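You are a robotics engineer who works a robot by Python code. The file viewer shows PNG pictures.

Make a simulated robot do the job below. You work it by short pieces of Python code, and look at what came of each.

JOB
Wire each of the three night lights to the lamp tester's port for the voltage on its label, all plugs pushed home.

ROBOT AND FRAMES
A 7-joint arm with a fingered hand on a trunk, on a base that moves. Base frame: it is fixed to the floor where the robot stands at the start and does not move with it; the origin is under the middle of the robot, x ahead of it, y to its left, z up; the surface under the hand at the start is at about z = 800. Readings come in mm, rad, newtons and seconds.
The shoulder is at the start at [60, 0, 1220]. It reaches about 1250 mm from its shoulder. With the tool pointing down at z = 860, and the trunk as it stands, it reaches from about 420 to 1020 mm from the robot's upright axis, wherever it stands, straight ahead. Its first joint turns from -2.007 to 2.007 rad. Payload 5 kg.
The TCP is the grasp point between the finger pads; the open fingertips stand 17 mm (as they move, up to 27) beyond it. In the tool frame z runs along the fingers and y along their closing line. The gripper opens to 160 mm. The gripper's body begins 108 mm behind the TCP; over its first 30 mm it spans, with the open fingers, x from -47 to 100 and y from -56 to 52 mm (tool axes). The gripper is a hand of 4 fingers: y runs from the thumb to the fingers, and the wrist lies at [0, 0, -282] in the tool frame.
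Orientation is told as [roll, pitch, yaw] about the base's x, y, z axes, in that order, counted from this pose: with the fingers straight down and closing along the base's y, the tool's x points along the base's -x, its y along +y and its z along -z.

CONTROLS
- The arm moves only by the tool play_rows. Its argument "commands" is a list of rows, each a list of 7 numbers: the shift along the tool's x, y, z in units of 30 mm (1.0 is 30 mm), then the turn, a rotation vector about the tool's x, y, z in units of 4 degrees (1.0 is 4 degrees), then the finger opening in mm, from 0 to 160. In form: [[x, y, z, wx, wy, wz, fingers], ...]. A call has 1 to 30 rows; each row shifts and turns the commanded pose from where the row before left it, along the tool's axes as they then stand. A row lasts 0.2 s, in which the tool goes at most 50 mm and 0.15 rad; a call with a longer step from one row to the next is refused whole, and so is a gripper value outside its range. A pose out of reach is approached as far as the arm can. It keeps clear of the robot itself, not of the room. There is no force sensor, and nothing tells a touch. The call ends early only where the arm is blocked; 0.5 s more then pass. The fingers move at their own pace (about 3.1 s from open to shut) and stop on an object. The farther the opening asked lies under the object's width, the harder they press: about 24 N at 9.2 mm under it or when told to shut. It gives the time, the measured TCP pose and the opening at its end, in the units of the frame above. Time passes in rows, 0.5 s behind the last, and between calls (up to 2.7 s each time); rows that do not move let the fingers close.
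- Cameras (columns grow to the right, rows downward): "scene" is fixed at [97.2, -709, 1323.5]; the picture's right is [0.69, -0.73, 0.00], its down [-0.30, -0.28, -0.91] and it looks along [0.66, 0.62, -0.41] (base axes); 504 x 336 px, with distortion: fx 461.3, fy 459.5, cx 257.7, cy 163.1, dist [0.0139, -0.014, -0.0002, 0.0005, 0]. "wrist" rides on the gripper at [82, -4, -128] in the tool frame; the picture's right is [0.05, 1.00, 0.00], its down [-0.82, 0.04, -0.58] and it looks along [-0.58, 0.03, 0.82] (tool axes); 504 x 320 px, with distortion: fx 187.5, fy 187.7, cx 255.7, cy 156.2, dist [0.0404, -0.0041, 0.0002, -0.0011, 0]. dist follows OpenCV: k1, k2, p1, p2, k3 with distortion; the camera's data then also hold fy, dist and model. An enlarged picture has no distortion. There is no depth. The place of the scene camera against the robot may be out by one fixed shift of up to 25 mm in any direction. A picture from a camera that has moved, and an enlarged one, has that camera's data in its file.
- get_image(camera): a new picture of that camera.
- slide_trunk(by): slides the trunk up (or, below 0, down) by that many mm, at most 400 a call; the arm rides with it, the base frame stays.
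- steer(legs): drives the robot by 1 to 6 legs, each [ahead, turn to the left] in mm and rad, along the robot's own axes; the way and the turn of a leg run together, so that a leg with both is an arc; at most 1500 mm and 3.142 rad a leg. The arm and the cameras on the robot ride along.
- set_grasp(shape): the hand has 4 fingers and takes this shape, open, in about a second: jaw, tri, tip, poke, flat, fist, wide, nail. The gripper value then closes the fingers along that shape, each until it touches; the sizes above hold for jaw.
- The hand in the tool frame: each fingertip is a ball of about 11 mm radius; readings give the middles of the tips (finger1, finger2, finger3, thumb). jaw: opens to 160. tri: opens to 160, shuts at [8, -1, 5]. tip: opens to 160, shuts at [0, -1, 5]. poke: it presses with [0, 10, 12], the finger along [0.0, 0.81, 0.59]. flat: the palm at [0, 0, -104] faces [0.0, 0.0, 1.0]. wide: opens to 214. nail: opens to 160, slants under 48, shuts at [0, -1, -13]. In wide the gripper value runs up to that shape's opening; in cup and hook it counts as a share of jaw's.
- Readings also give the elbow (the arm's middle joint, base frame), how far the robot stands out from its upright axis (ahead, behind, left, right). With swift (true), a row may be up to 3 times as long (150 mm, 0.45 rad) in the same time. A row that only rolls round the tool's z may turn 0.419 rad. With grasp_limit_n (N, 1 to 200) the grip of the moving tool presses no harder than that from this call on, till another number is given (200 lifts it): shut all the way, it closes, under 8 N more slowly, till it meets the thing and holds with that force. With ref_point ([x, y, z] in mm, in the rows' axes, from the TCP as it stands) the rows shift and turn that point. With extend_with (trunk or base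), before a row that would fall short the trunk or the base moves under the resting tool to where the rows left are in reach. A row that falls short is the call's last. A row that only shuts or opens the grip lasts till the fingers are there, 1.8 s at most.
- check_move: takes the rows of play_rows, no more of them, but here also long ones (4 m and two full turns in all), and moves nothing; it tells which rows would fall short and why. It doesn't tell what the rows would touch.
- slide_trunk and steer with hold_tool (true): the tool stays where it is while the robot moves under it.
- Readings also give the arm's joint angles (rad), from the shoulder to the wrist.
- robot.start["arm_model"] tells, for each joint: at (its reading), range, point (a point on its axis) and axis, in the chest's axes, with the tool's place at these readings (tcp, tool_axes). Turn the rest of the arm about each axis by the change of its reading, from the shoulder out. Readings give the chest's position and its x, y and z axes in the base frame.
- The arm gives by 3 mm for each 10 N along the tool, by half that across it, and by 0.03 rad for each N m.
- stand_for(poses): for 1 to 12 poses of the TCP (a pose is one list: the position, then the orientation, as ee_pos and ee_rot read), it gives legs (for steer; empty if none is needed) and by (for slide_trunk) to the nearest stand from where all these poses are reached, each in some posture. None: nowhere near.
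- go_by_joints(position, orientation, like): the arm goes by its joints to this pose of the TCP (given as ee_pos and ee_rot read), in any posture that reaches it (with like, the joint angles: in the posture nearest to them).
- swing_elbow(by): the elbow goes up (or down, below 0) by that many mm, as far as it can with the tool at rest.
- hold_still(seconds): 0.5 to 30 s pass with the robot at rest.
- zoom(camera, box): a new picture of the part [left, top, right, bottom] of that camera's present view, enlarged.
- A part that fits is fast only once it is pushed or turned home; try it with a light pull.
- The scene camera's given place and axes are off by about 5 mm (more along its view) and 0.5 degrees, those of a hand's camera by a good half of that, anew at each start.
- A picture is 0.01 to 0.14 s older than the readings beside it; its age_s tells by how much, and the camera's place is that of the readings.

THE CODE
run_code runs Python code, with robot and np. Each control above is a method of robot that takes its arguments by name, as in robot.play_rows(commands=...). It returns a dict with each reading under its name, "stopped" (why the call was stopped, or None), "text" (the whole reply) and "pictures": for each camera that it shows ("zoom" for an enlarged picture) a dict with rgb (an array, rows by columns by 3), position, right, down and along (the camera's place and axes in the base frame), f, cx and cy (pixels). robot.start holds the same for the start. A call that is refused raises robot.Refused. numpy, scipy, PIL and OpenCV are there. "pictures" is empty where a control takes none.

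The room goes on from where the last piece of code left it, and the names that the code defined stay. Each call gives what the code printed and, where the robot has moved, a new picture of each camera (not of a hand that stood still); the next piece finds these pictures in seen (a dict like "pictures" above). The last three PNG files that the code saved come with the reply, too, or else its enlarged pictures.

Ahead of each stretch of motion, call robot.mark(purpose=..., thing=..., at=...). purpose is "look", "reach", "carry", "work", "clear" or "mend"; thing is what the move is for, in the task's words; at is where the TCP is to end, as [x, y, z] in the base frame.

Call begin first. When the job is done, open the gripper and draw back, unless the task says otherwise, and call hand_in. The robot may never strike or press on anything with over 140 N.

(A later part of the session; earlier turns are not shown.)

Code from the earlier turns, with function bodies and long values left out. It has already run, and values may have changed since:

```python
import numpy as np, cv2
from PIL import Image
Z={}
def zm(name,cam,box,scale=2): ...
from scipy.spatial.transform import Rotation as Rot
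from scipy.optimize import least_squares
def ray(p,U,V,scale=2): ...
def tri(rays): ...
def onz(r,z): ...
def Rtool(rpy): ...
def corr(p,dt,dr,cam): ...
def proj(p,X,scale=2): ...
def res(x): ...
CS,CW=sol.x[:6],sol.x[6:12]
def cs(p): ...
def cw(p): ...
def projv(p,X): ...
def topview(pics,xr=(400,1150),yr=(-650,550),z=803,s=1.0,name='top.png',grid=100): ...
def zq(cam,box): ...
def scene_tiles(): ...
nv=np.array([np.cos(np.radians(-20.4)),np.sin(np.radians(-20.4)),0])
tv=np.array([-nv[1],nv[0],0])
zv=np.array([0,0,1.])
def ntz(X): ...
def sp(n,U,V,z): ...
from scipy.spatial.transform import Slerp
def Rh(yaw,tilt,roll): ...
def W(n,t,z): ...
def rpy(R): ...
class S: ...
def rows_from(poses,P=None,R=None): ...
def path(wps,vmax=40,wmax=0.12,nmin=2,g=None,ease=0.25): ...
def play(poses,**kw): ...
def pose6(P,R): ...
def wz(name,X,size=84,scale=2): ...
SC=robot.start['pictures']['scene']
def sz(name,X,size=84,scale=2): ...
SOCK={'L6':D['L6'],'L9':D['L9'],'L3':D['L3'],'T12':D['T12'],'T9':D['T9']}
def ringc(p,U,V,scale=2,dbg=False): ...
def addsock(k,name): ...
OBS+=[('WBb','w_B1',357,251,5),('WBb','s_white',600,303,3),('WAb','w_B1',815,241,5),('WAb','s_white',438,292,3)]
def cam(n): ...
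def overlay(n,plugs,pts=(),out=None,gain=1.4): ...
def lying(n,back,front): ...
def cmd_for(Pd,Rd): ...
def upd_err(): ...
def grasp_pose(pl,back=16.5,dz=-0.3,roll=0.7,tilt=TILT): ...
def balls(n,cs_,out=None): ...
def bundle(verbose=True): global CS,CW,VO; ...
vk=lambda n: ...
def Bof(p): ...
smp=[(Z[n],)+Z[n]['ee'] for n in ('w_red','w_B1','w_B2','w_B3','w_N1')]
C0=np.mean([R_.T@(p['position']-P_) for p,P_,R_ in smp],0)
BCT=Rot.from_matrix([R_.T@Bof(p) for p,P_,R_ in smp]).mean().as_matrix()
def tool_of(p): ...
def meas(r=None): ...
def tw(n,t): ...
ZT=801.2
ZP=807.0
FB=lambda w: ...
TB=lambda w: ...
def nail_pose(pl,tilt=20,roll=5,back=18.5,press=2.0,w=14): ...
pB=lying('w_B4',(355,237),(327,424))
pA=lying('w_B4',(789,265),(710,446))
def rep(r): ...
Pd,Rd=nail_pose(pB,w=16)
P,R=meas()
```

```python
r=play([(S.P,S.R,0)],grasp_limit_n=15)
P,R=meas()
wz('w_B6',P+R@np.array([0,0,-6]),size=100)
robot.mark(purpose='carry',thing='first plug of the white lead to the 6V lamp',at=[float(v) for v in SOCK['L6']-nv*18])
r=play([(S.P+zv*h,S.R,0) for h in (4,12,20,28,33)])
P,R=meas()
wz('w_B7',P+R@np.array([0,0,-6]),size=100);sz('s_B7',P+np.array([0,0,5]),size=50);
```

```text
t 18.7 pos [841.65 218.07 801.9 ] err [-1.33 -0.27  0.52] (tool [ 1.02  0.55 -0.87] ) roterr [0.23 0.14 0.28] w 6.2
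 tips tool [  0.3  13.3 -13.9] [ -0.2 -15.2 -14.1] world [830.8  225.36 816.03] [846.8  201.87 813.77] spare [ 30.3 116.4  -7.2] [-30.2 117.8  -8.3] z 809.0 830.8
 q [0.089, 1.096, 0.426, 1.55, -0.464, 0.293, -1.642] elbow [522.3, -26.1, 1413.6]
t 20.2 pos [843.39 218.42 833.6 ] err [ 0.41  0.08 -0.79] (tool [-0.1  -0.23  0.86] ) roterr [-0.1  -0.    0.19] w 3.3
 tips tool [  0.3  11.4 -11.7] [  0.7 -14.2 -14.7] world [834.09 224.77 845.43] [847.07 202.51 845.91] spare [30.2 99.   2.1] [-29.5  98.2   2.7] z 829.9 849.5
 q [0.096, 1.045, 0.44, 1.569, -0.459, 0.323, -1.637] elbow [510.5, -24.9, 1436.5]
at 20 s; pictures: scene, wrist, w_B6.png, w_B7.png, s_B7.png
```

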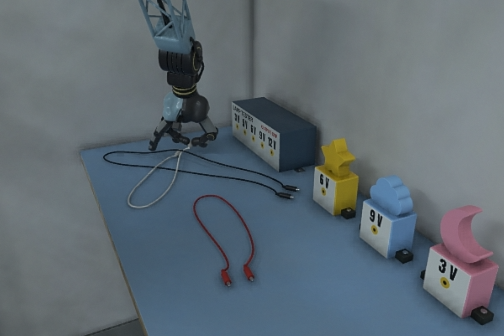

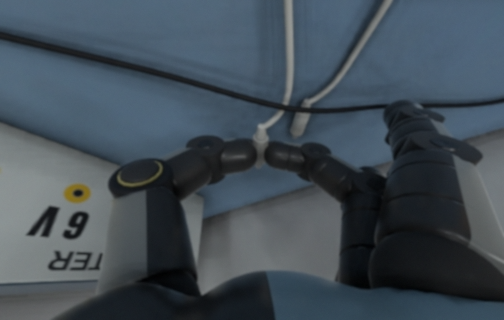

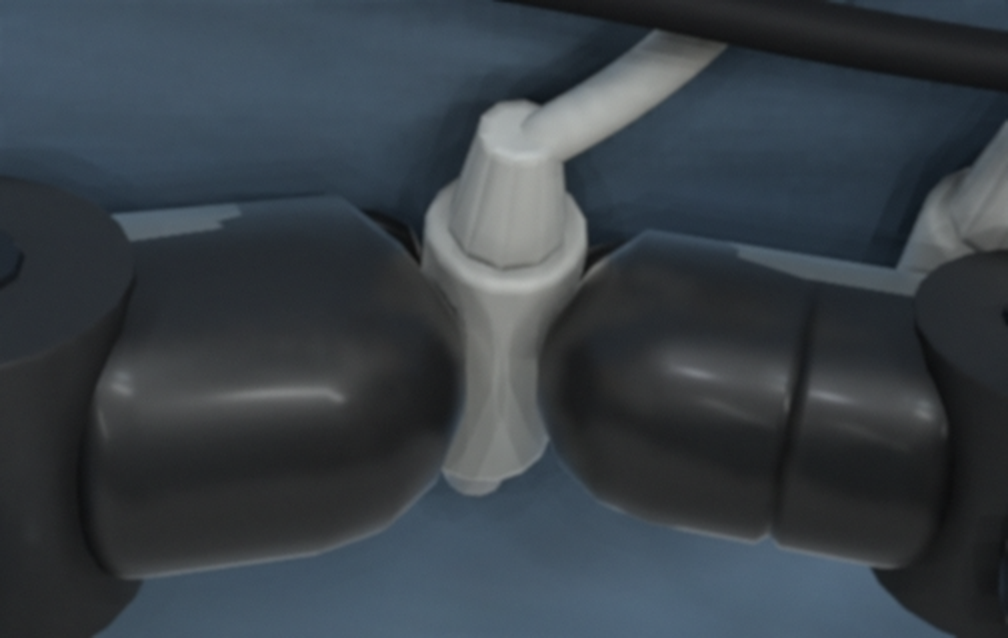

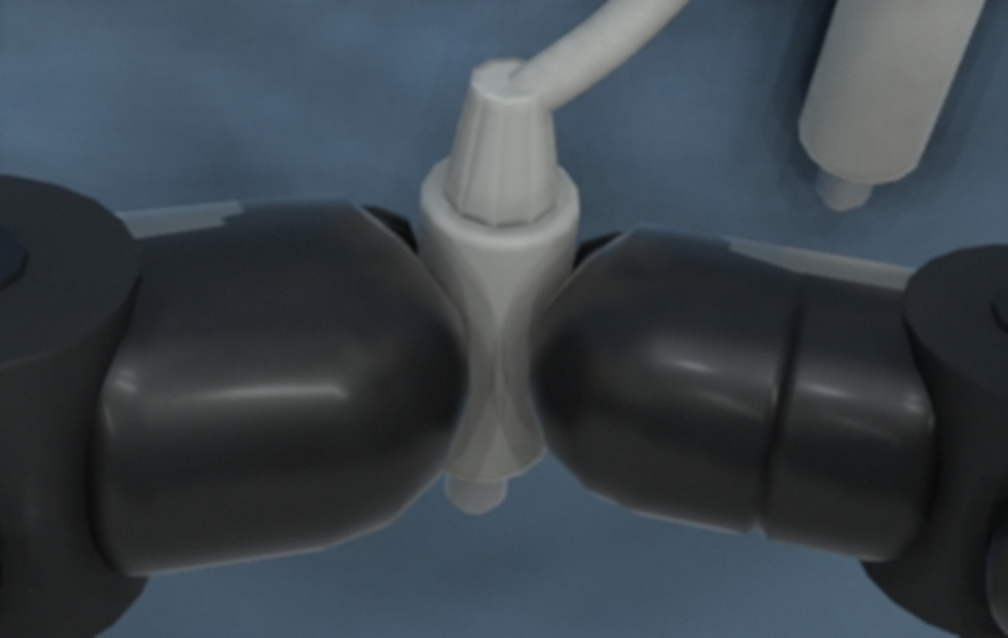

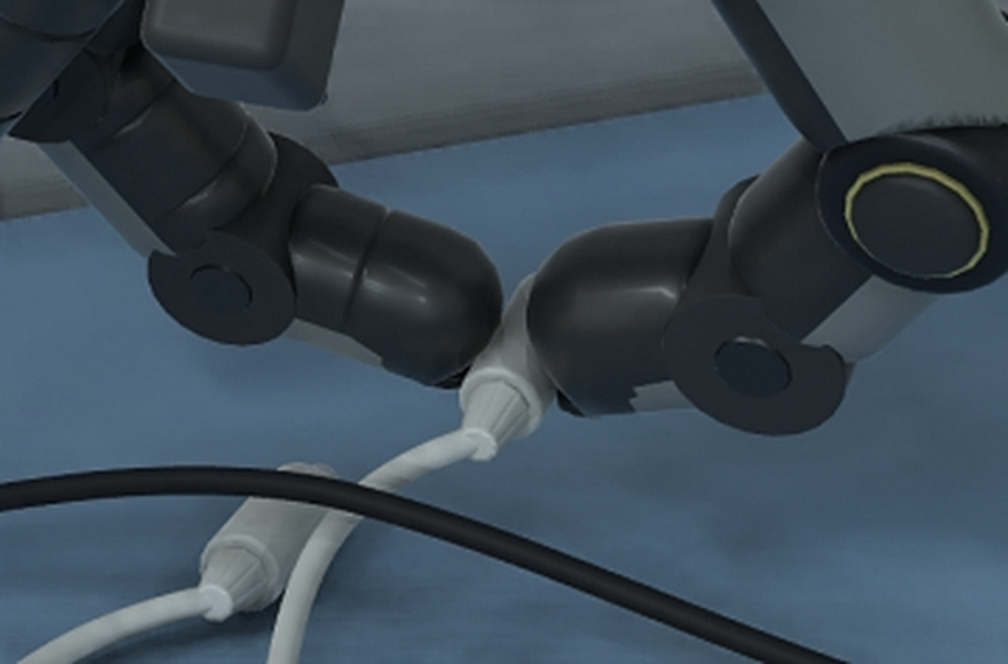

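```python
from scipy.ndimage import map_coordinates, gaussian_filter, distance_transform_edt
GEO=dict(rb=5.85,lb=25.5,rp=2.35,lp=9.8,r1=4.6,r2=2.8,lt=10.2,ch=0.6,tl=2.3)
def profile(G):
    rb,lb,rp,lp,r1,r2,lt,ch,tl=[G[k] for k in('rb','lb','rp','lp','r1','r2','lt','ch','tl')]
    pr=[(-lb-lt,r2-0.4),(-lb-lt+0.4,r2)]+[(-lb-lt+lt*u,r2+(r1-r2)*u) for u in np.linspace(.1,1,14)]+[(-lb,rb-ch)]
    pr+=[(-lb+ch+(lb-2*ch)*u,rb) for u in np.linspace(0,1,40)]+[(0,rb-ch)]
    pr+=[((lp-tl)*u,rp) for u in np.linspace(0,1,12)]+[(lp-tl+tl*np.sin(t),max(rp*np.cos(t),.01)) for t in np.linspace(.15,np.pi/2,10)]
    return np.array(pr)
ANG=np.linspace(0,2*np.pi,72,endpoint=False)
def frame(a,ref):
    e1=np.cross(a,ref);e1/=np.linalg.norm(e1);return e1,np.cross(a,e1)
def surf(F,a,G,ref):
    pr=profile(G);e1,e2=frame(a,ref)
    return F+pr[:,0,None,None]*a+pr[:,1,None,None]*(np.cos(ANG)[None,:,None]*e1+np.sin(ANG)[None,:,None]*e2)
def pj(p,X):
    u,v,w=projv(p,X);return np.stack([(u+.5)*2-.5,(v+.5)*2-.5],-1)
def capmask(p,caps,shape,grow=0.):
    m=np.zeros(shape,np.uint8)
    for A,B_,r_ in caps:
        pts=[]
        for c in (A,B_):
            d=c-p['position'];d/=np.linalg.norm(d);e1,e2=frame(d,np.array([.1,.2,1.]))
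            pts.append(pj(p,c+(r_+grow)*(np.cos(ANG)[:,None]*e1+np.sin(ANG)[:,None]*e2)))
        cv2.fillConvexPoly(m,cv2.convexHull(np.round(np.vstack(pts)).astype(np.int32)),1)
    return m
def contour(p,F,a,G,ref,shape,caps=(),smin=-99):
    q=pj(p,surf(F,a,G,ref));m=np.zeros(shape,np.uint8)
    for i in range(len(q)-1): cv2.fillConvexPoly(m,cv2.convexHull(np.round(np.vstack([q[i],q[i+1]])*16).astype(np.int32)),1,shift=4)
    sd=gaussian_filter(distance_transform_edt(m)-distance_transform_edt(1-m),2)
    gy,gx=np.gradient(sd);Q=q.reshape(-1,2)
    cnt=max(cv2.findContours(m,cv2.RETR_EXTERNAL,cv2.CHAIN_APPROX_NONE)[0],key=len)[::4,0]
    occ=capmask(p,caps,shape,0.9);idx=[];N=[];ss=np.repeat(profile(G)[:,0],len(ANG))
    for x,y in cnt:
        if occ[y,x] or not(3<x<shape[1]-4 and 3<y<shape[0]-4): continue
        n=-np.array([gx[y,x],gy[y,x]]);l=np.linalg.norm(n)
        if l<.8: continue
        n/=l;dq=Q-[x,y];sc=dq@n-0.25*np.abs(dq@[-n[1],n[0]]);sc[np.hypot(*dq.T)>8]=-99;j=np.argmax(sc)
        if sc[j]>-5 and ss[j]>smin: idx.append(j);N.append(n)
    return np.array(idx),np.array(N)
def getim(n):
    im=cv2.resize(Z[n]['rgb'].astype(np.float32),None,fx=2,fy=2,interpolation=cv2.INTER_CUBIC)
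    return cv2.GaussianBlur(np.sqrt(np.clip(im,0,None)+4),(0,0),1.5)
def edges(im,Q,N,rng):
    t=np.arange(-rng,rng+.01,.5);pts=Q[:,None,:]+t[None,:,None]*N[:,None,:]
    v=np.stack([map_coordinates(im[...,c],[pts[...,1],pts[...,0]],order=1,mode='nearest') for c in range(3)],-1)
    g=np.linalg.norm(np.gradient(v,axis=1),axis=2);j=np.argmax(g*np.exp(-.5*(t/(rng*.9))**2),1)
    s=g[np.arange(len(j)),j];return Q+t[j][:,None]*N,np.clip(s/0.05,0,1)*(np.abs(t[j])<rng-.4)
def handcaps(P,R,ft):
    f=np.array(ft[1]);t=np.array(ft[3])
    return [(P+R@f,P+R@(f+[0,25,-6]),11),(P+R@t,P+R@(t+[0,-25,-6]),13),(P+R@(f+[4,-5,9]),P+R@(f+[4,3,9]),3),(P+R@(t+[4,5,11]),P+R@(t+[4,-3,11]),3)]
def fit(views,F,a,G=None,free=(),caps=(),lying_=False,prior=None,rngs=(12,8,5,4),show=True,smin=-99):
    G=dict(G or GEO);F=np.array(F,float);a=np.array(a,float)/np.linalg.norm(a);ref=np.array([0.02,0.01,1.])
    ims={n:getim(n) for n in views};cams={n:camv(n) for n in views}
    for rng in rngs:
        data=[]
        for n in views:
            idx,N=contour(cams[n],F,a,G,ref,ims[n].shape[:2],caps,smin)
            if len(idx)==0: continue
            Q=pj(cams[n],surf(F,a,G,ref).reshape(-1,3)[idx]);E,w=edges(ims[n],Q,N,rng);data.append((n,idx,N,E,w))
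        e1,e2=frame(a,ref)
        def unpack(x):
            a2=a+x[3]*e1+x[4]*e2;a2/=np.linalg.norm(a2);G2=dict(G)
            for k,v in zip(free,x[5:]): G2[k]=G[k]+v
            return F+x[:3],a2,G2
        def res(x):
            F2,a2,G2=unpack(x);Sx=surf(F2,a2,G2,ref).reshape(-1,3);r=[]
            for n,idx,N,E,w in data: r.append(((pj(cams[n],Sx[idx])-E)*N).sum(1)*w)
            ex=[x[:3]*.05,x[3:5]*.5,x[5:]*.5]
            if lying_: ex.append(np.r_[np.full(40,(F2[2]-ZP)*3),np.full(40,a2[2]*60)])
            if prior is not None: ex.append(prior(F2,a2))
            return np.concatenate(r+ex)
        s=least_squares(res,np.zeros(5+len(free)),loss='soft_l1',f_scale=0.8,x_scale=np.r_[1,1,1,.03,.03,np.ones(len(free))])
        F,a,G=unpack(s.x)
    if show:
        for n,idx,N,E,w in data:
            im=cv2.resize(np.clip(255*(Z[n]['rgb']/255.)**0.7*1.15,0,255).astype(np.uint8),None,fx=2,fy=2,interpolation=cv2.INTER_CUBIC)
            for q_,e_,w_ in zip(pj(cams[n],surf(F,a,G,ref).reshape(-1,3)[idx]),E,w):
                if w_>.3: cv2.circle(im,tuple(int(round(v)) for v in e_),1,(255,0,255),-1)
                cv2.circle(im,tuple(int(round(v)) for v in q_),1,(0,255,0),-1)
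            Image.fromarray(im).save(n+'_f.png')
    print('fit med res',np.median(np.abs(s.fun)).round(2),'F',F,'yaw',np.degrees(np.arctan2(a[1],a[0])).round(1),'pitch',np.degrees(np.arcsin(a[2])).round(1),{k:round(G[k],2) for k in free})
    return F,a,G
def camv(n):
    if n[0]=='s': return cs(Z[n])
    c=CW+VO.get(vk(n),np.zeros(6));return corr(Z[n],c[:3],c[3:],0)
pR1=lying('w_red',(515,253),(375,151))
fr=('rb','lb','rp','lp','r1','r2','lt','tl')
_=fit(['w_red','s_red'],*pR1,free=fr,lying_=True)
_=fit(['w_B1','w_B4','s_white'],*pA,free=fr,lying_=True)
_=fit(['w_B4'],*pB,free=('rb','rp','r1','r2','lp'),lying_=True)
```

```text
len 25.5 yaw -118.5 mid [ 539.59 -244.77  807.  ] [591.07 -41.33 807.  ]
fit med res 0.16 F [ 533.99 -256.4   806.91] yaw -117.7 pitch -0.2 {'rb': np.float64(5.94), 'lb': np.float64(25.84), 'rp': np.float64(2.25), 'lp': np.float64(9.01), 'r1': np.float64(4.58), 'r2': np.float64(2.73), 'lt': np.float64(10.3), 'tl': np.float64(1.38)}
fit med res 0.54 F [833.82 258.   807.02] yaw 32.4 pitch -0.2 {'rb': np.float64(6.0), 'lb': np.float64(26.48), 'rp': np.float64(2.67), 'lp': np.float64(9.38), 'r1': np.float64(4.59), 'r2': np.float64(2.84), 'lt': np.float64(10.04), 'tl': np.float64(3.79)}
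fit med res 0.19 F [854.46 224.74 807.03] yaw 31.7 pitch 0.5 {'rb': np.float64(6.04), 'rp': np.float64(2.7), 'r1': np.float64(4.32), 'r2': np.float64(3.08), 'lp': np.float64(9.16)}
at 20 s; pictures: w_B1_f.png, s_white_f.png, w_B4_f.png
```

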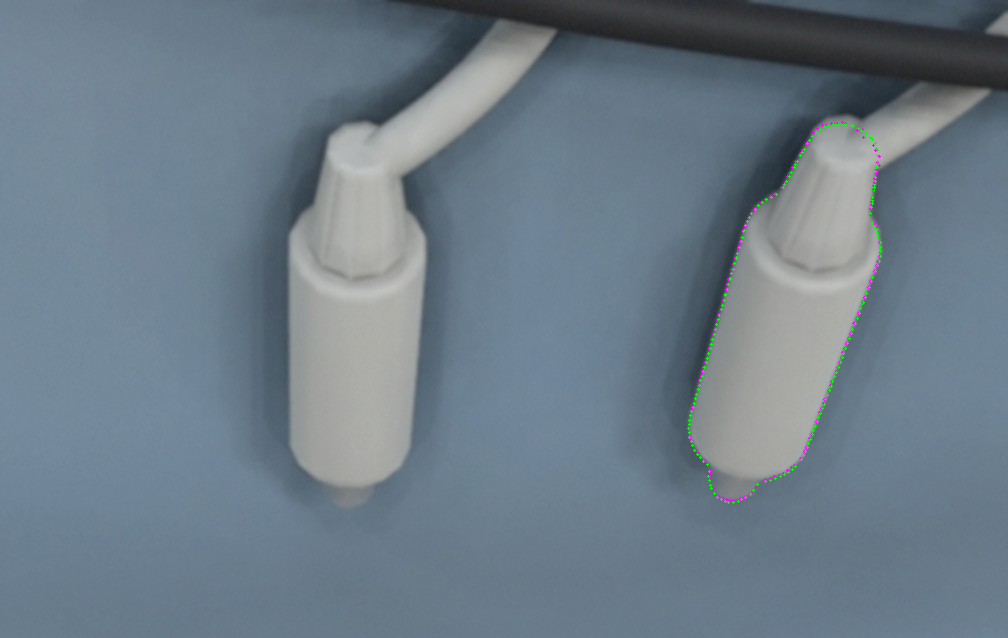

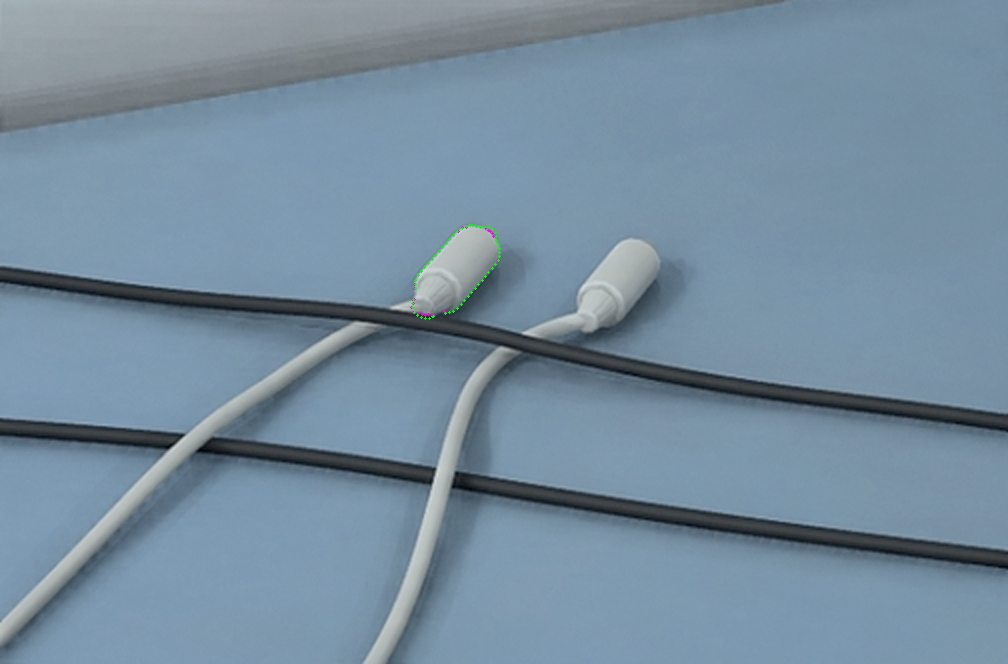

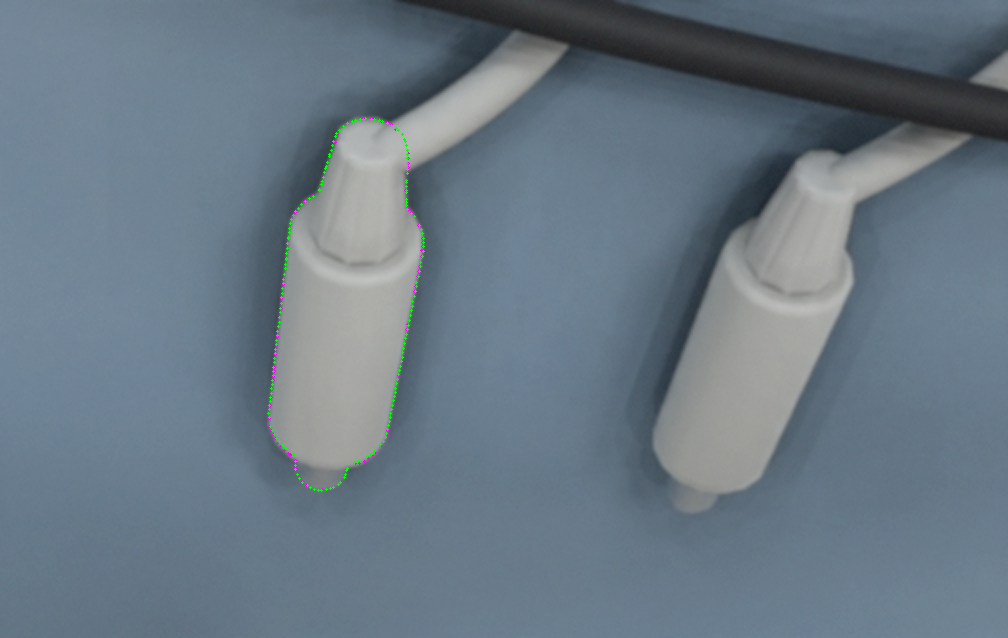

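```python
GEO.update(rb=5.98,lb=26.0,rp=2.65,lp=9.4,r1=4.5,r2=2.9,lt=10.2,tl=2.6)
def intool(F,a,P,R,ft):
    Ft=R.T@(F-P);at=R.T@a;f=np.array(ft[1]);t=np.array(ft[3]);m=(f+t)/2
    s=(m-Ft)@at;c=Ft+at*s
    print('in tool: F',Ft,'a',np.round(at,3),'tilt',np.degrees(np.arcsin(at[2])).round(1),'pinch behind front',(-s).round(1),'axis at pinch',c,'d to balls',[np.linalg.norm(np.cross(b-Ft,at)).round(1) for b in (f,t)])
    return Ft,at
P,R=tool_of(Z['w_B7']);ft=S.last['fingertips']
a0=Rot.from_rotvec(np.cross(pB[1],zv)*np.radians(6)).apply(pB[1]);F0=pB[0]+np.array([1.5,0.3,33.5])
caps=handcaps(P,R,ft)
F,a,_=fit(['w_B7'],F0,a0,caps=caps,rngs=(20,12,8,5,4));intool(F,a,P,R,ft)
F,a,_=fit(['w_B7','s_B7'],F,a,caps=caps);Ft,at=intool(F,a,P,R,ft)
```

```text
fit med res 0.63 F [862.05 230.11 833.83] yaw 32.3 pitch 8.7 {}
in tool: F [-20.79  -0.47   7.25] a [-0.98 -0.01  0.19] tilt 11.2 pinch behind front 24.9 axis at pinch [ 3.59 -0.32  2.43] d to balls [np.float64(18.6), np.float64(22.2)]
fit med res 0.99 F [858.39 227.02 836.93] yaw 32.6 pitch 5.8 {}
in tool: F [-17.39  -0.77   2.69] a [-0.97 -0.    0.24] tilt 14.1 pinch behind front 21.2 axis at pinch [ 3.19 -0.7  -2.47] d to balls [np.float64(15.5), np.float64(18.4)]
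at 20 s; pictures: w_B7_f.png, s_B7_f.png
```

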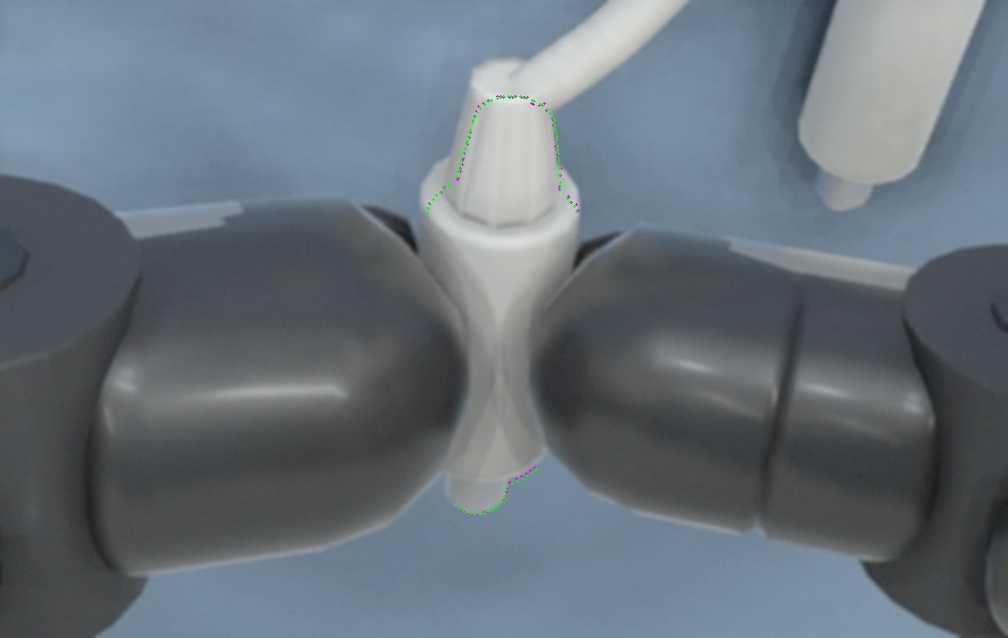

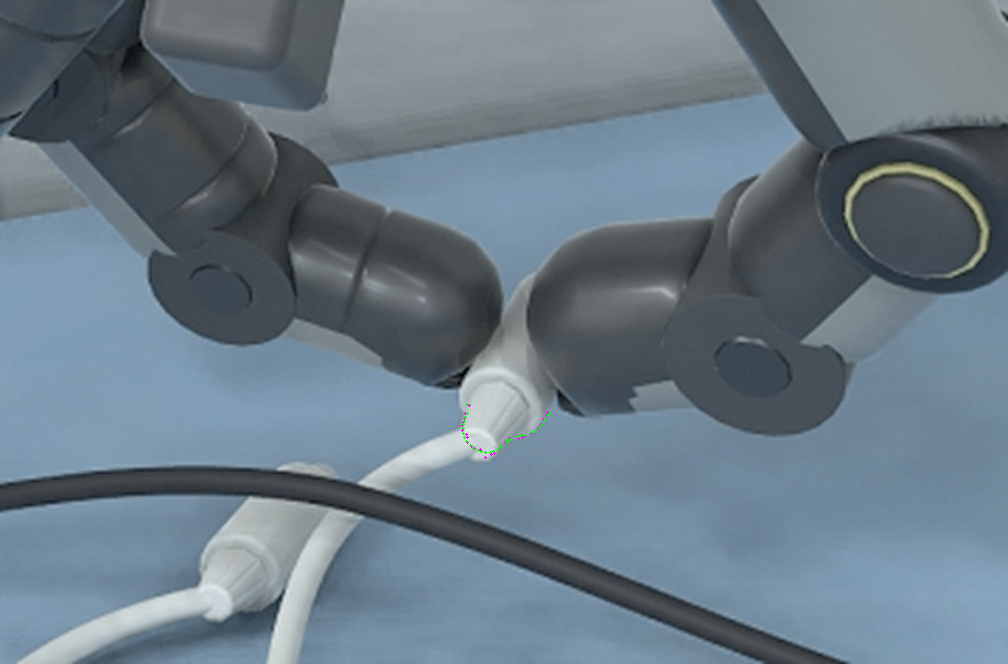

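```python
LM={'tip':6.8,'back':-25.5,'boot':-36.0,'front':0.}
def lmfit(obs,F,a,P=None,R=None,ft=None,dpin=(15.6,17.6)):
    ref=np.array([0.02,0.01,1.]);e1,e2=frame(a,ref)
    def un(x):
        a2=a+x[3]*e1+x[4]*e2;return F+x[:3],a2/np.linalg.norm(a2)
    def res(x):
        F2,a2=un(x);r=[]
        for n,k,U,V in obs: r+=list((proj(camv(n),F2+a2*LM[k])-[U,V])/2.5)
        if P is not None:
            r.append((sum(np.linalg.norm(np.cross(P+R@np.array(b)-F2,a2)) for b in (ft[1],ft[3]))-sum(dpin))/1.0)
        return np.r_[r,x[:3]*.02]
    s=least_squares(res,np.zeros(5));print('lm res',np.round(s.fun[:-3],1));return un(s.x)
F,a=lmfit([('w_B7','tip',476,483),('w_B7','boot',507,83),('w_B7','back',500,203),('s_B7','boot',482,444),('s_B7','back',504,404)],F,a,P,R,ft)
intool(F,a,P,R,ft)
F,a,_=fit(['w_B7'],F,a,caps=caps,rngs=(8,5,4));intool(F,a,P,R,ft)
F,a,_=fit(['w_B7','s_B7'],F,a,caps=caps,rngs=(6,5,4));Ft,at=intool(F,a,P,R,ft)
```

```text
lm res [ 0.1  0.3  0.1  1.4 -0.6 -1.2 -0.6  0.5 -0.3  0.4 -0.8]
in tool: F [-14.7   -1.08  -0.21] a [-0.98  0.01  0.19] tilt 10.8 pinch behind front 17.4 axis at pinch [ 2.36 -1.23 -3.47] d to balls [np.float64(15.2), np.float64(17.2)]
fit med res 0.46 F [855.94 224.99 838.43] yaw 32.8 pitch 10.0 {}
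in tool: F [-14.93  -1.     0.17] a [-0.98  0.01  0.17] tilt 9.9 pinch behind front 17.5 axis at pinch [ 2.31 -1.09 -2.84] d to balls [np.float64(15.4), np.float64(17.7)]
fit med res 0.56 F [854.67 223.89 839.52] yaw 32.8 pitch 8.9 {}
in tool: F [-13.75  -1.11  -1.44] a [-0.98  0.    0.19] tilt 11.1 pinch behind front 16.2 axis at pinch [ 2.19 -1.18 -4.55] d to balls [np.float64(14.6), np.float64(16.6)]
at 20 s; pictures: w_B7_f.png, s_B7_f.png
```

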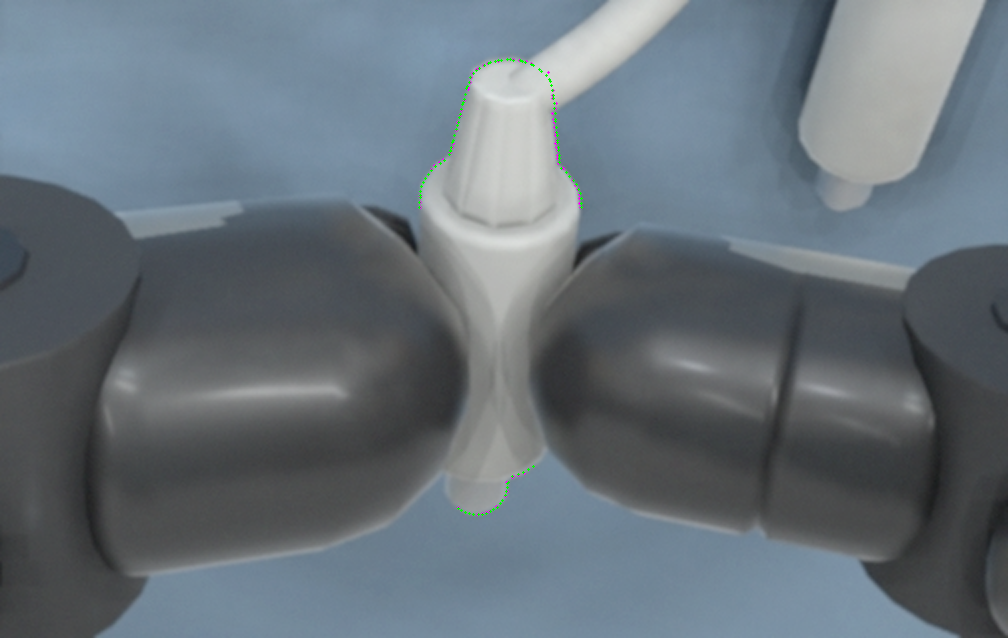

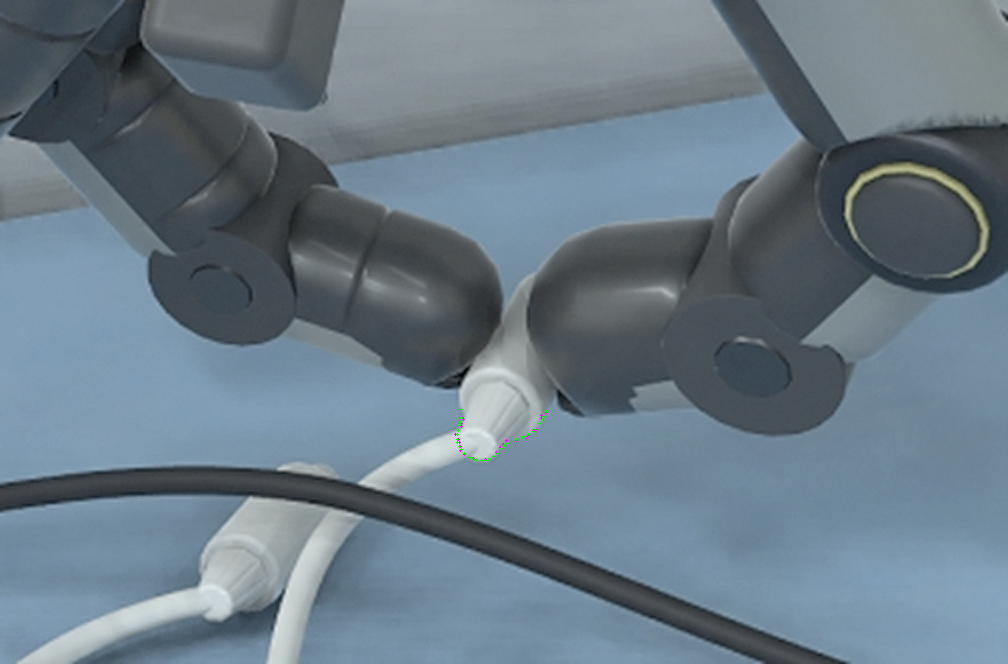

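```python
def onplane(r,nrm,c):
    o,d=r;return o+d*(c-o@nrm)/(d@nrm)
Pz,Rz=tool_of(Z['w_red'])
def tx(n,U,V,x,P_=Pz,R_=Rz): 
    X=onplane(ray(cam(n),U,V),R_[:,0],P_@R_[:,0]+x);return R_.T@(X-P_)
print('PIP',tx('s_hand',216,260,45),'DIP',tx('s_hand',196,385,45),'base',tx('s_hand',315,95,30))
print('thumb kn',tx('s_hand',635,322,18),'DIP',tx('s_hand',688,472,15),'base',tx('s_hand',595,110,0))
# figures
zm('s_star','scene',[305,130,365,200]);zm('w_star','wrist',[205,165,280,213])
sz('s_handnow',P+R@np.array([0,20,-70]),size=110);
```

```text
PIP [ 45.    67.69 -58.74] DIP [ 45.    80.86 -20.53] base [  30.     38.49 -105.35]
thumb kn [ 18.   -70.84 -56.67] DIP [ 15.   -87.3  -19.21] base [  -0.    -39.57 -105.41]
at 20 s; pictures: s_star.png, w_star.png, s_handnow.png
```

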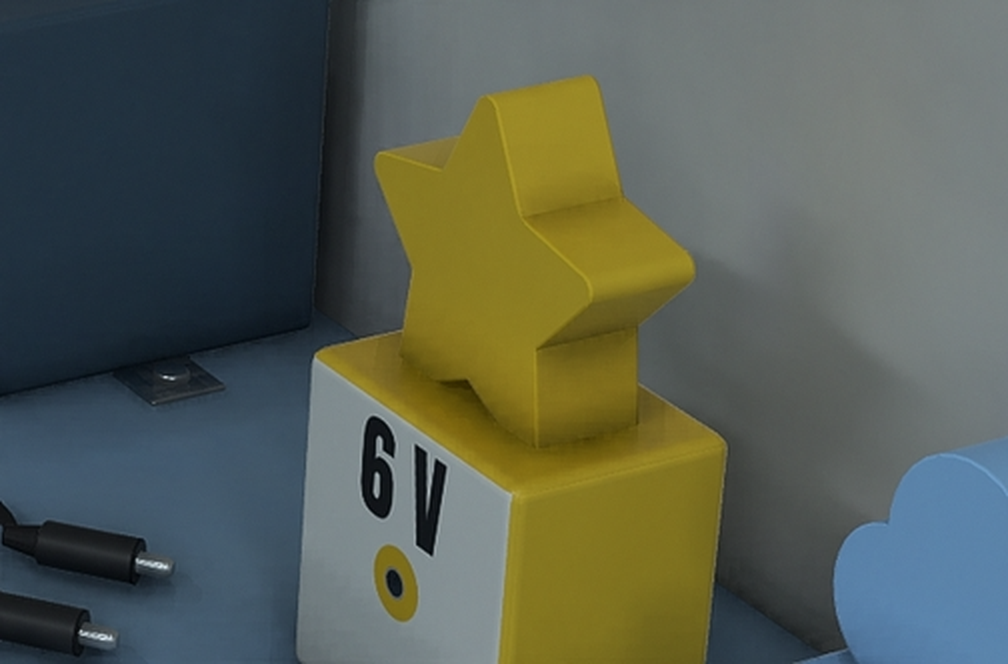

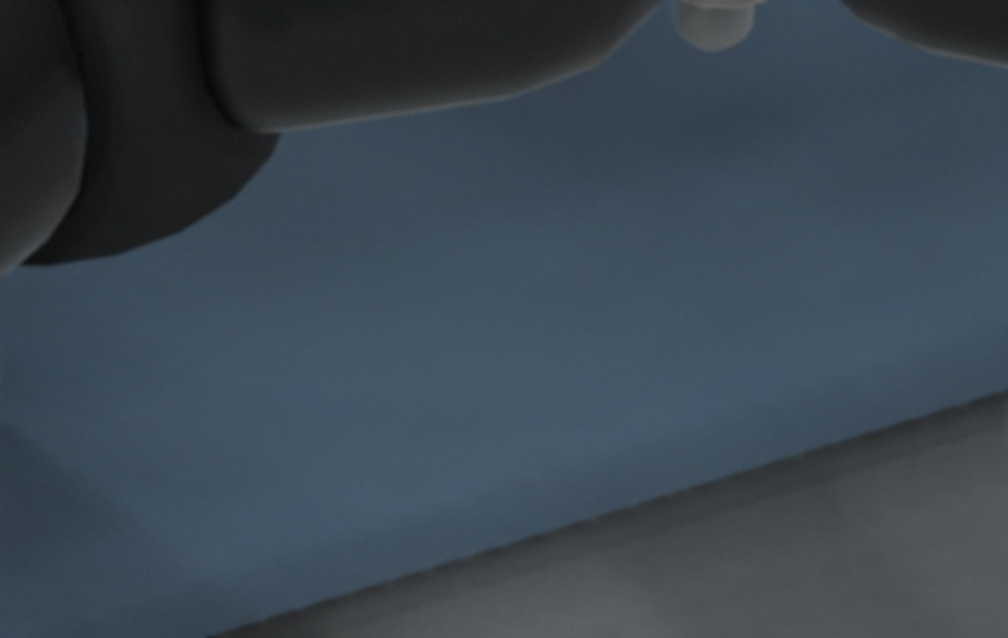

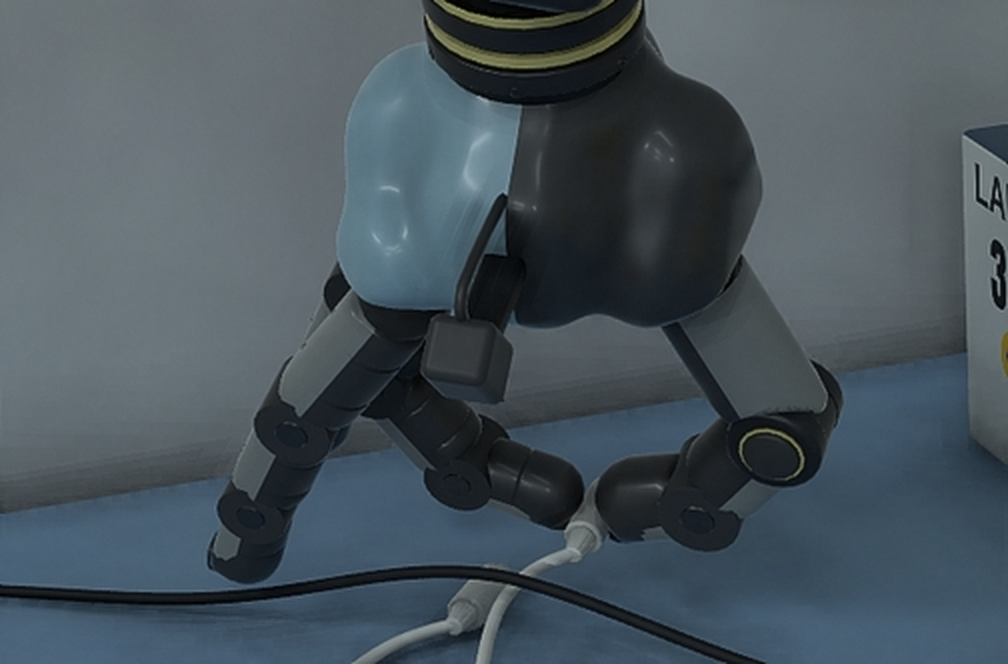

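```python
print('box top corner',ntz(onplane(ray(cam('s_star'),512,492),nv,879.5)))
b0=onz(ray(cam('s_star'),537,447),885.3);print('star foot front',ntz(b0),'back',ntz(onz(ray(cam('s_star'),637,424),885.3)))
for q in [(487,96),(375,158),(592,290)]: print('star',ntz(onplane(ray(cam('s_star'),*q),nv,b0@nv)))
for q in [(420,232),(350,300),(500,375)]: print('cloud',ntz(onplane(ray(cam('s_lamps'),*q),nv,b0@nv)))
for q in [(760,385),(692,470),(830,412),(880,620)]: print('moon',ntz(onplane(ray(cam('s_lamps'),*q),nv,b0@nv)))
```

```text
box top corner [879.5   53.43 884.65]
star foot front [896.57  68.19 885.3 ] back [923.61  67.77 885.3 ]
star [896.57  96.23 959.52]
star [896.57 137.65 929.21]
star [896.57  53.43 929.74]
cloud [896.57 -66.17 944.36]
cloud [896.57 -32.49 899.41]
cloud [ 896.57 -115.71  908.57]
moon [ 896.57 -223.15  960.72]
moon [ 896.57 -204.34  918.68]
moon [ 896.57 -249.08  964.87]
moon [ 896.57 -280.65  908.9 ]
at 20 s; pictures: none, as the robot has not moved
```

```python
FACE=878.7
def boxd(X,lo,hi):
    q=np.stack([X@nv,X@tv,X[...,2]],-1);c=(np.array(lo)+hi)/2;h=(np.array(hi)-np.array(lo))/2
    d=np.abs(q-c)-h;return np.linalg.norm(np.maximum(d,0),axis=-1)+np.minimum(d.max(-1),0)
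BOX={'table':([400,-700,700],[1005,675,ZT]),'tester':([FACE,296,800],[992,594,908.5]),'wallL':([300,680,0],[1100,800,2000]),'wallB':([1002,-900,0],[1100,800,2000])}
for k,top in (('L6',960),('L9',945),('L3',966)):
    t=SOCK[k]@tv;BOX[k]=([FACE,t-41,800],[941,t+41,885.5]);BOX[k+'fig']=([895.5,t-44,885],[925,t+44,935]);BOX[k+'top']=([895.5,t-25,885],[925,t+25,top])
    BOX[k+'lug']=([897,t-67,800],[923,t+67,818])
def link2(base,tip,l1,l2,l3,slant,sg):
    dip=tip+l3*np.array([0,sg*np.sin(slant),-np.cos(slant)]);d=dip-base;L=np.linalg.norm(d);L_=min(L,l1+l2-.01)
    x=(l1*l1-l2*l2+L_*L_)/(2*L_);h=np.sqrt(max(l1*l1-x*x,0));u=d/L;n=sg*np.array([0,u[2],-u[1]])
    return [base,base+u*x+n*h,dip,tip]
def handmodel(ft):
    ft=np.array(ft,float);ch={}
    ch['finger']=(link2(np.array([0,38.5,-105.]),ft[1],55,40,28,np.radians(76),1),[13,14,13.5,11])
    ch['thumb']=(link2(np.array([0,-39.5,-105.]),ft[3],58,41,25,np.radians(76),-1),[15,18,15,13])
    for nm,i in (('rear',0),('front',2)):
        b=np.array([np.sign(ft[i][0])*30,38.5,-105.]);d=ft[i]-b;ang=np.arctan2(d[1],d[2])
        ch[nm]=(link2(b,ft[i],55,40,28,-(ang-0.1),1),[13,14,13.5,11.5])
    pts=[];rad=[];nm=[]
    for k,(J,rr) in ch.items():
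        for i in range(3):
            for u in np.linspace(0,1,7): pts.append(J[i]*(1-u)+J[i+1]*u);rad.append(rr[i] if u==0 else rr[i+1] if u==1 else min(rr[i],rr[i+1])-1.5*(i<2));nm.append(k)
    for x in np.linspace(-37,37,5):
        for y in np.linspace(-46,42,7):
            for z in (-114,-135,-157): pts.append([x,y,z]);rad.append(10);nm.append('palm')
    for z in (-190,-230,-282): pts.append([0,0,z]);rad.append(55);nm.append('wrist')
    pts.append([86,-4,-128]);rad.append(20);nm.append('camera')
    return np.array(pts,float),np.array(rad,float),np.array(nm)
def clear(P,R,ft,top=3,skip=()):
    pts,rad,nm=handmodel(ft);X=P+pts@R.T;out=[]
    for b,(lo,hi) in BOX.items():
        d=boxd(X,lo,hi)-rad
        for k in set(nm):
            if (k,b) not in skip: out.append((round(float(d[nm==k].min()),1),str(k),b))
    return sorted(out)[:top]
def visible(X,P,R,ft):
    pts,rad,nm=handmodel(ft);Q=P+pts@R.T;o=cs(SC)['position'];d=o-X;d/=np.linalg.norm(d);s=np.clip((Q-X)@d,0,None)
    return round(float((np.linalg.norm(Q-X-s[:,None]*d,axis=1)-rad).min()),1)
def ins_pose(sock,Ft,at,roll,gap,lat=0,up=0):
    """tool pose that puts the plug on the socket's axis, its body's front face gap mm before the panel"""
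    y=np.array([0,1.,0]);y=y-at*(y@at);y/=np.linalg.norm(y);A=np.array([at,y,np.cross(at,y)]).T
    yw=tv*np.cos(np.radians(roll))+zv*np.sin(np.radians(roll));R=np.array([nv,yw,np.cross(nv,yw)]).T@A.T
    return sock-nv*gap+tv*lat+zv*up-R@Ft,R
Ft=np.array([-14.6,-1.05,-0.3]);at=np.array([-np.cos(.183),0.007,np.sin(.183)]);at/=np.linalg.norm(at)
for ro in (-10,0,10,20,30,40):
    Pi,Ri=ins_pose(SOCK['L6'],Ft,at,ro,0);Pp,_=ins_pose(SOCK['L6'],Ft,at,ro,16)
    print(ro,clear(Pi,Ri,ft,4),'see tip',visible(Pp+Ri@(Ft+at*8),Pp,Ri,ft),'see boot',visible(Pp+Ri@(Ft-at*33),Pp,Ri,ft))
ft2=[[30,122,-13],ft[1],[-30,122,-13],ft[3]]
for f_ in (ft,ft2):
  for ro in (25,30,35,40,45,50):
    Pi,Ri=ins_pose(SOCK['T6'],Ft,at,ro,0);print('T6',ro,clear(Pi,Ri,f_,4))
```

```text
-10 [(2.4, 'rear', 'table'), (4.1, 'thumb', 'L6'), (4.3, 'finger', 'L6'), (5.5, 'palm', 'L6top')] see tip -12.2 see boot 8.9
0 [(4.1, 'thumb', 'L6'), (4.2, 'finger', 'L6'), (5.4, 'palm', 'L6top'), (6.9, 'front', 'L6fig')] see tip -10.6 see boot 8.7
10 [(3.4, 'front', 'L6fig'), (4.1, 'thumb', 'L6'), (4.2, 'finger', 'L6'), (5.4, 'palm', 'L6top')] see tip -3.8 see boot 8.6
20 [(-2.0, 'front', 'L6fig'), (4.0, 'front', 'L6top'), (4.1, 'thumb', 'L6'), (4.2, 'finger', 'L6')] see tip -0.2 see boot 8.8
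30 [(-2.8, 'front', 'L6fig'), (-1.2, 'front', 'L6top'), (4.1, 'thumb', 'L6'), (4.2, 'finger', 'L6')] see tip -0.3 see boot 9.0
40 [(-5.1, 'front', 'L6fig'), (-2.0, 'front', 'L6top'), (4.1, 'thumb', 'L6'), (4.2, 'finger', 'L6')] see tip -8.6 see boot 6.9
T6 25 [(-27.5, 'front', 'tester'), (3.9, 'thumb', 'tester'), (4.1, 'finger', 'tester'), (10.2, 'palm', 'tester')]
T6 30 [(-27.5, 'front', 'tester'), (2.1, 'palm', 'tester'), (3.9, 'thumb', 'tester'), (4.1, 'finger', 'tester')]
T6 35 [(-20.6, 'front', 'tester'), (-6.7, 'palm', 'tester'), (3.9, 'thumb', 'tester'), (4.1, 'finger', 'tester')]
T6 40 [(-13.8, 'front', 'tester'), (-11.1, 'palm', 'tester'), (3.9, 'thumb', 'tester'), (4.1, 'finger', 'tester')]
T6 45 [(-11.2, 'palm', 'tester'), (-7.4, 'front', 'tester'), (3.9, 'thumb', 'tester'), (4.1, 'finger', 'tester')]
T6 50 [(-11.3, 'palm', 'tester'), (-1.5, 'front', 'tester'), (3.9, 'thumb', 'tester'), (4.1, 'finger', 'tester')]
T6 25 [(-11.5, 'front', 'tester'), (3.9, 'thumb', 'tester'), (4.1, 'finger', 'tester'), (10.2, 'palm', 'tester')]
T6 30 [(-2.6, 'front', 'tester'), (2.1, 'palm', 'tester'), (3.9, 'thumb', 'tester'), (4.1, 'finger', 'tester')]
T6 35 [(-6.7, 'palm', 'tester'), (3.9, 'thumb', 'tester'), (4.1, 'finger', 'tester'), (5.7, 'front', 'tester')]
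T6 40 [(-11.1, 'palm', 'tester'), (3.9, 'thumb', 'tester'), (4.1, 'finger', 'tester'), (13.4, 'front', 'tester')]
T6 45 [(-11.2, 'palm', 'tester'), (3.9, 'thumb', 'tester'), (4.1, 'finger', 'tester'), (12.4, 'thumb', 'table')]
T6 50 [(-11.3, 'palm', 'tester'), (3.9, 'thumb', 'tester'), (4.1, 'finger', 'tester'), (6.4, 'thumb', 'table')]
at 20 s; pictures: none, as the robot has not moved
```

```python
def minclear(ps,ft,skip=()):
    return min(clear(p,R_,ft,1,skip)[0]+(i,) for i,(p,R_,g) in enumerate(ps))
def slerp(Ra,Rb,u): return Slerp([0,1],Rot.from_matrix([Ra,Rb]))(u).as_matrix()
Pp,Ri=ins_pose(SOCK['L6'],Ft,at,3,24)
ps=path([(W(722,465,880),slerp(S.R,Ri,.15)),(W(760,290,900),slerp(S.R,Ri,.6)),(W(805,135,862),slerp(S.R,Ri,.97)),(Pp,Ri)],vmax=27,wmax=0.1)
print(len(ps),minclear(ps,ft));print(robot.check_move(commands=rows_from(ps))['text'])
r=play(ps)
P,R=meas()
wz('w_C1',P+R@np.array([-5,0,-6]),size=100);sz('s_C1',P+nv*10,size=60);
```

```text
23 (20.2, 'rear', 'table', 0)
every row is in reach
fingertips at the last pose, as now bent (base frame): [[830.0, -101.0, 836.0], [824.0, -192.0, 852.0], [884.0, -123.0, 847.0], [814.0, -218.0, 852.0]]
t 25.2 pos [ 821.7  -203.94  839.64] err [ 0.9  -0.21 -0.4 ] (tool [-0.83  0.1   0.56] ) roterr [ 0.15  0.01 -0.  ] w 4.2
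 tips tool [  0.3  11.4 -11.7] [  0.7 -14.2 -14.7] world [ 823.27 -193.03  851.7 ] [ 813.26 -216.74  853.17] spare [29.6 93.3  4.5] [-29.3  94.8   4.4] z 835.0 845.8
 q [0.391, 0.977, 0.169, 1.562, -0.232, 0.435, -1.309] elbow [466.0, -158.8, 1465.6]
at 25 s; pictures: scene, wrist, w_C1.png, s_C1.png
```

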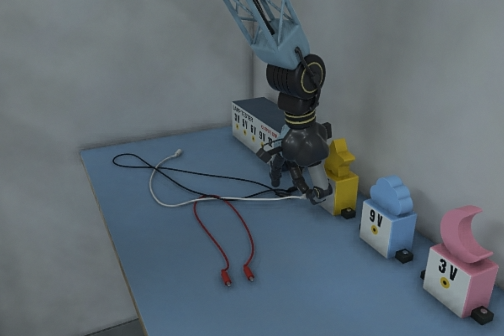

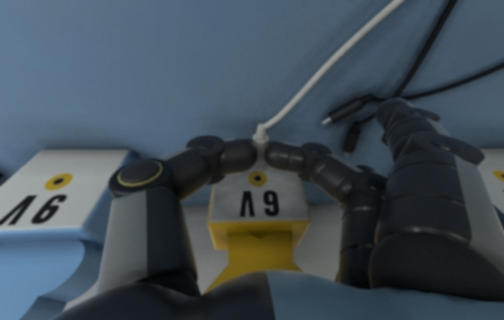

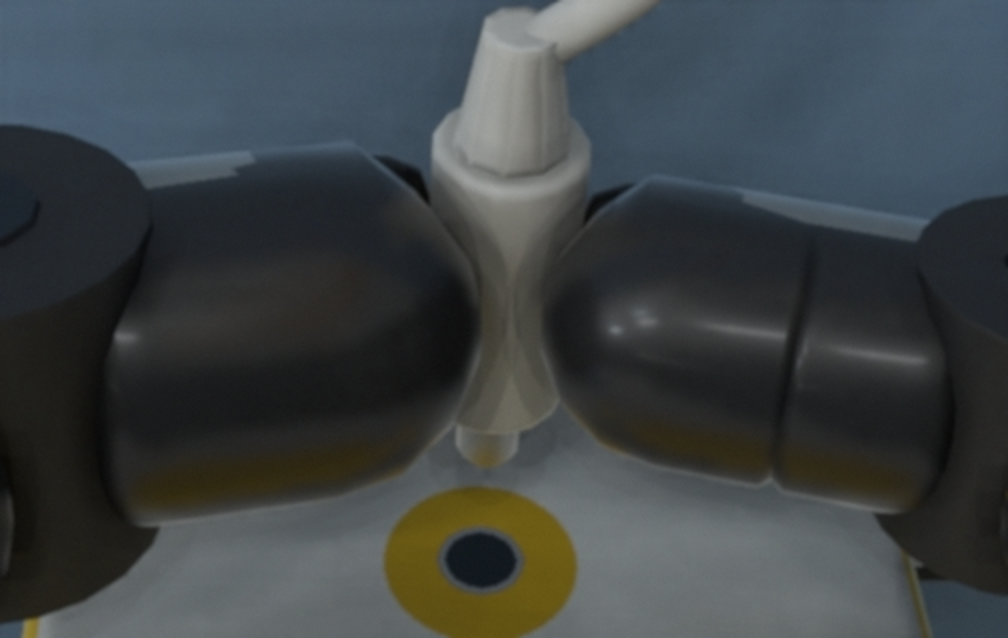

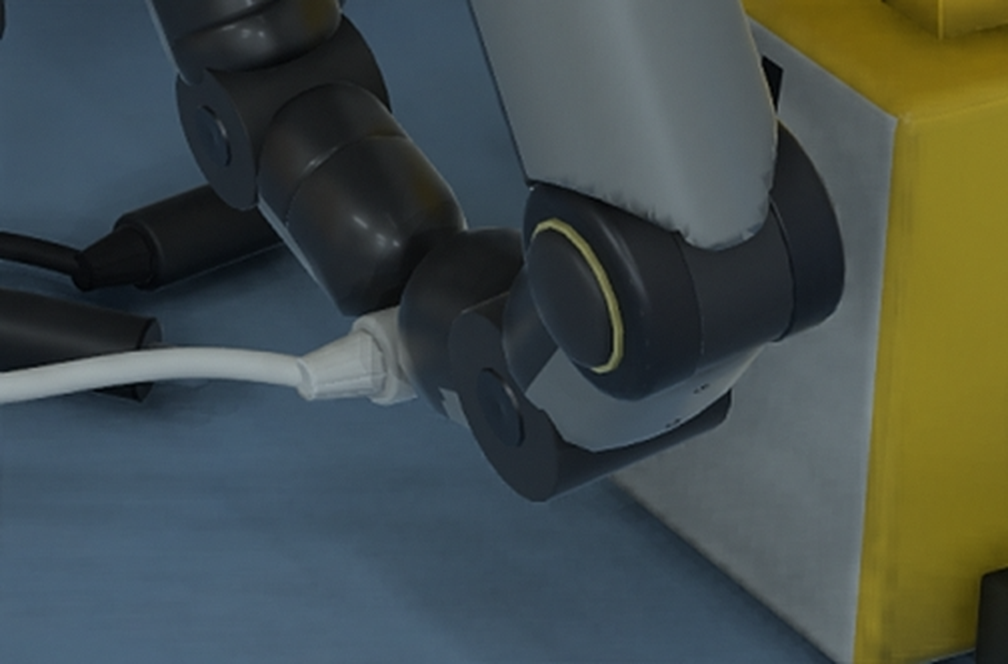

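```python
def seesock(k,n):
    pr=proj(camv(n),SOCK[k]);c=ringc(Z[n],*pr);print(k,n,'pred',pr,'seen',c)
    if c is not None: OBS.append((k,n,*c,2.))
wz('w_L6a',SOCK['L6']);seesock('L6','w_L6a');wz('w_L9a',SOCK['L9']);seesock('L9','w_L9a')
bundle(False);print({k:ntz(SOCK[k]) for k in SOCK})
def toolv(n):
    """tool pose that goes with the fitted camera of this view"""
    p=Z[n];vo=VO.get(vk(n),np.zeros(6));return tool_of(corr(p,vo[:3],vo[3:],0))
P,R=toolv('w_C1');ft=S.last['fingertips'];caps=handcaps(P,R,ft)
F,a=lmfit([('w_C1','tip',487,435),('w_C1','boot',519,30),('w_C1','back',511,153),('s_C1','boot',305,378),('s_C1','back',378,360)],P+R@Ft,R@at,P,R,ft);intool(F,a,P,R,ft)
F,a,_=fit(['w_C1','s_C1'],F,a,caps=caps,rngs=(7,5,4));intool(F,a,P,R,ft)
print('tip rel socket',ntz(F+a*9.4-SOCK['L6']),'axis',ntz(a))
```

```text
L6 w_L6a pred [507.29 333.88] seen [512.29 342.44]
L9 w_L9a pred [498.86 326.97] seen [512.48 336.16]
cost 12.713805128881017 CS [20.32  3.93  4.86] [-0.39  0.   -0.06] CW [-3.89  0.19 -0.94] [-0.12 -0.07 -0.15]
view [ 541.9 -205.  1249.2] [ 0.08  0.14 -0.01] [-0.02  0.01 -0.01]
view [ 722.6 -177.5  949.9] [-0.09 -0.14 -0.07] [ 0.01 -0.01  0.01]
view [726.  136.7 928.8] [ 0.22 -0.15  0.09] [0.01 0.02 0.  ]
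view [731.7 137.5 893.6] [-0.08  0.42 -0.05] [-0.03 -0.01 -0.02]
view [732.5 136.6 931.9] [ 0.02 -0.3  -0.07] [ 0.03 -0.    0.01]
{'L6': array([879.29,  94.17, 843.08]), 'L9': array([879.64, -75.7 , 843.08]), 'L3': array([ 879.99, -245.49,  843.08]), 'T12': array([879.04, 334.41, 842.92]), 'T9': array([878.97, 389.37, 842.92]), 'T6': array([878.91, 444.33, 842.92]), 'T5': array([878.84, 499.29, 842.92]), 'T3': array([878.78, 554.25, 842.92])}
lm res [ 0.   0.5  0.2  1.9 -0.3 -1.6  0.1  0.5 -1.2  0.4 -0.1]
in tool: F [-15.12  -0.98   0.1 ] a [-0.98  0.01  0.17] tilt 9.9 pinch behind front 17.7 axis at pinch [ 2.29 -1.1  -2.93] d to balls [np.float64(15.4), np.float64(17.7)]
fit med res 0.76 F [ 834.74 -210.17  842.46] yaw -20.5 pitch 1.1 {}
in tool: F [-14.86  -0.91  -0.28] a [-0.99  0.01  0.16] tilt 9.4 pinch behind front 17.3 axis at pinch [ 2.17 -1.02 -3.08] d to balls [np.float64(15.2), np.float64(17.6)]
tip rel socket [-14.25  -0.2   -0.44] axis [ 1.   -0.    0.02]
at 25 s; pictures: w_L9a.png, w_C1_f.png, s_C1_f.png
```

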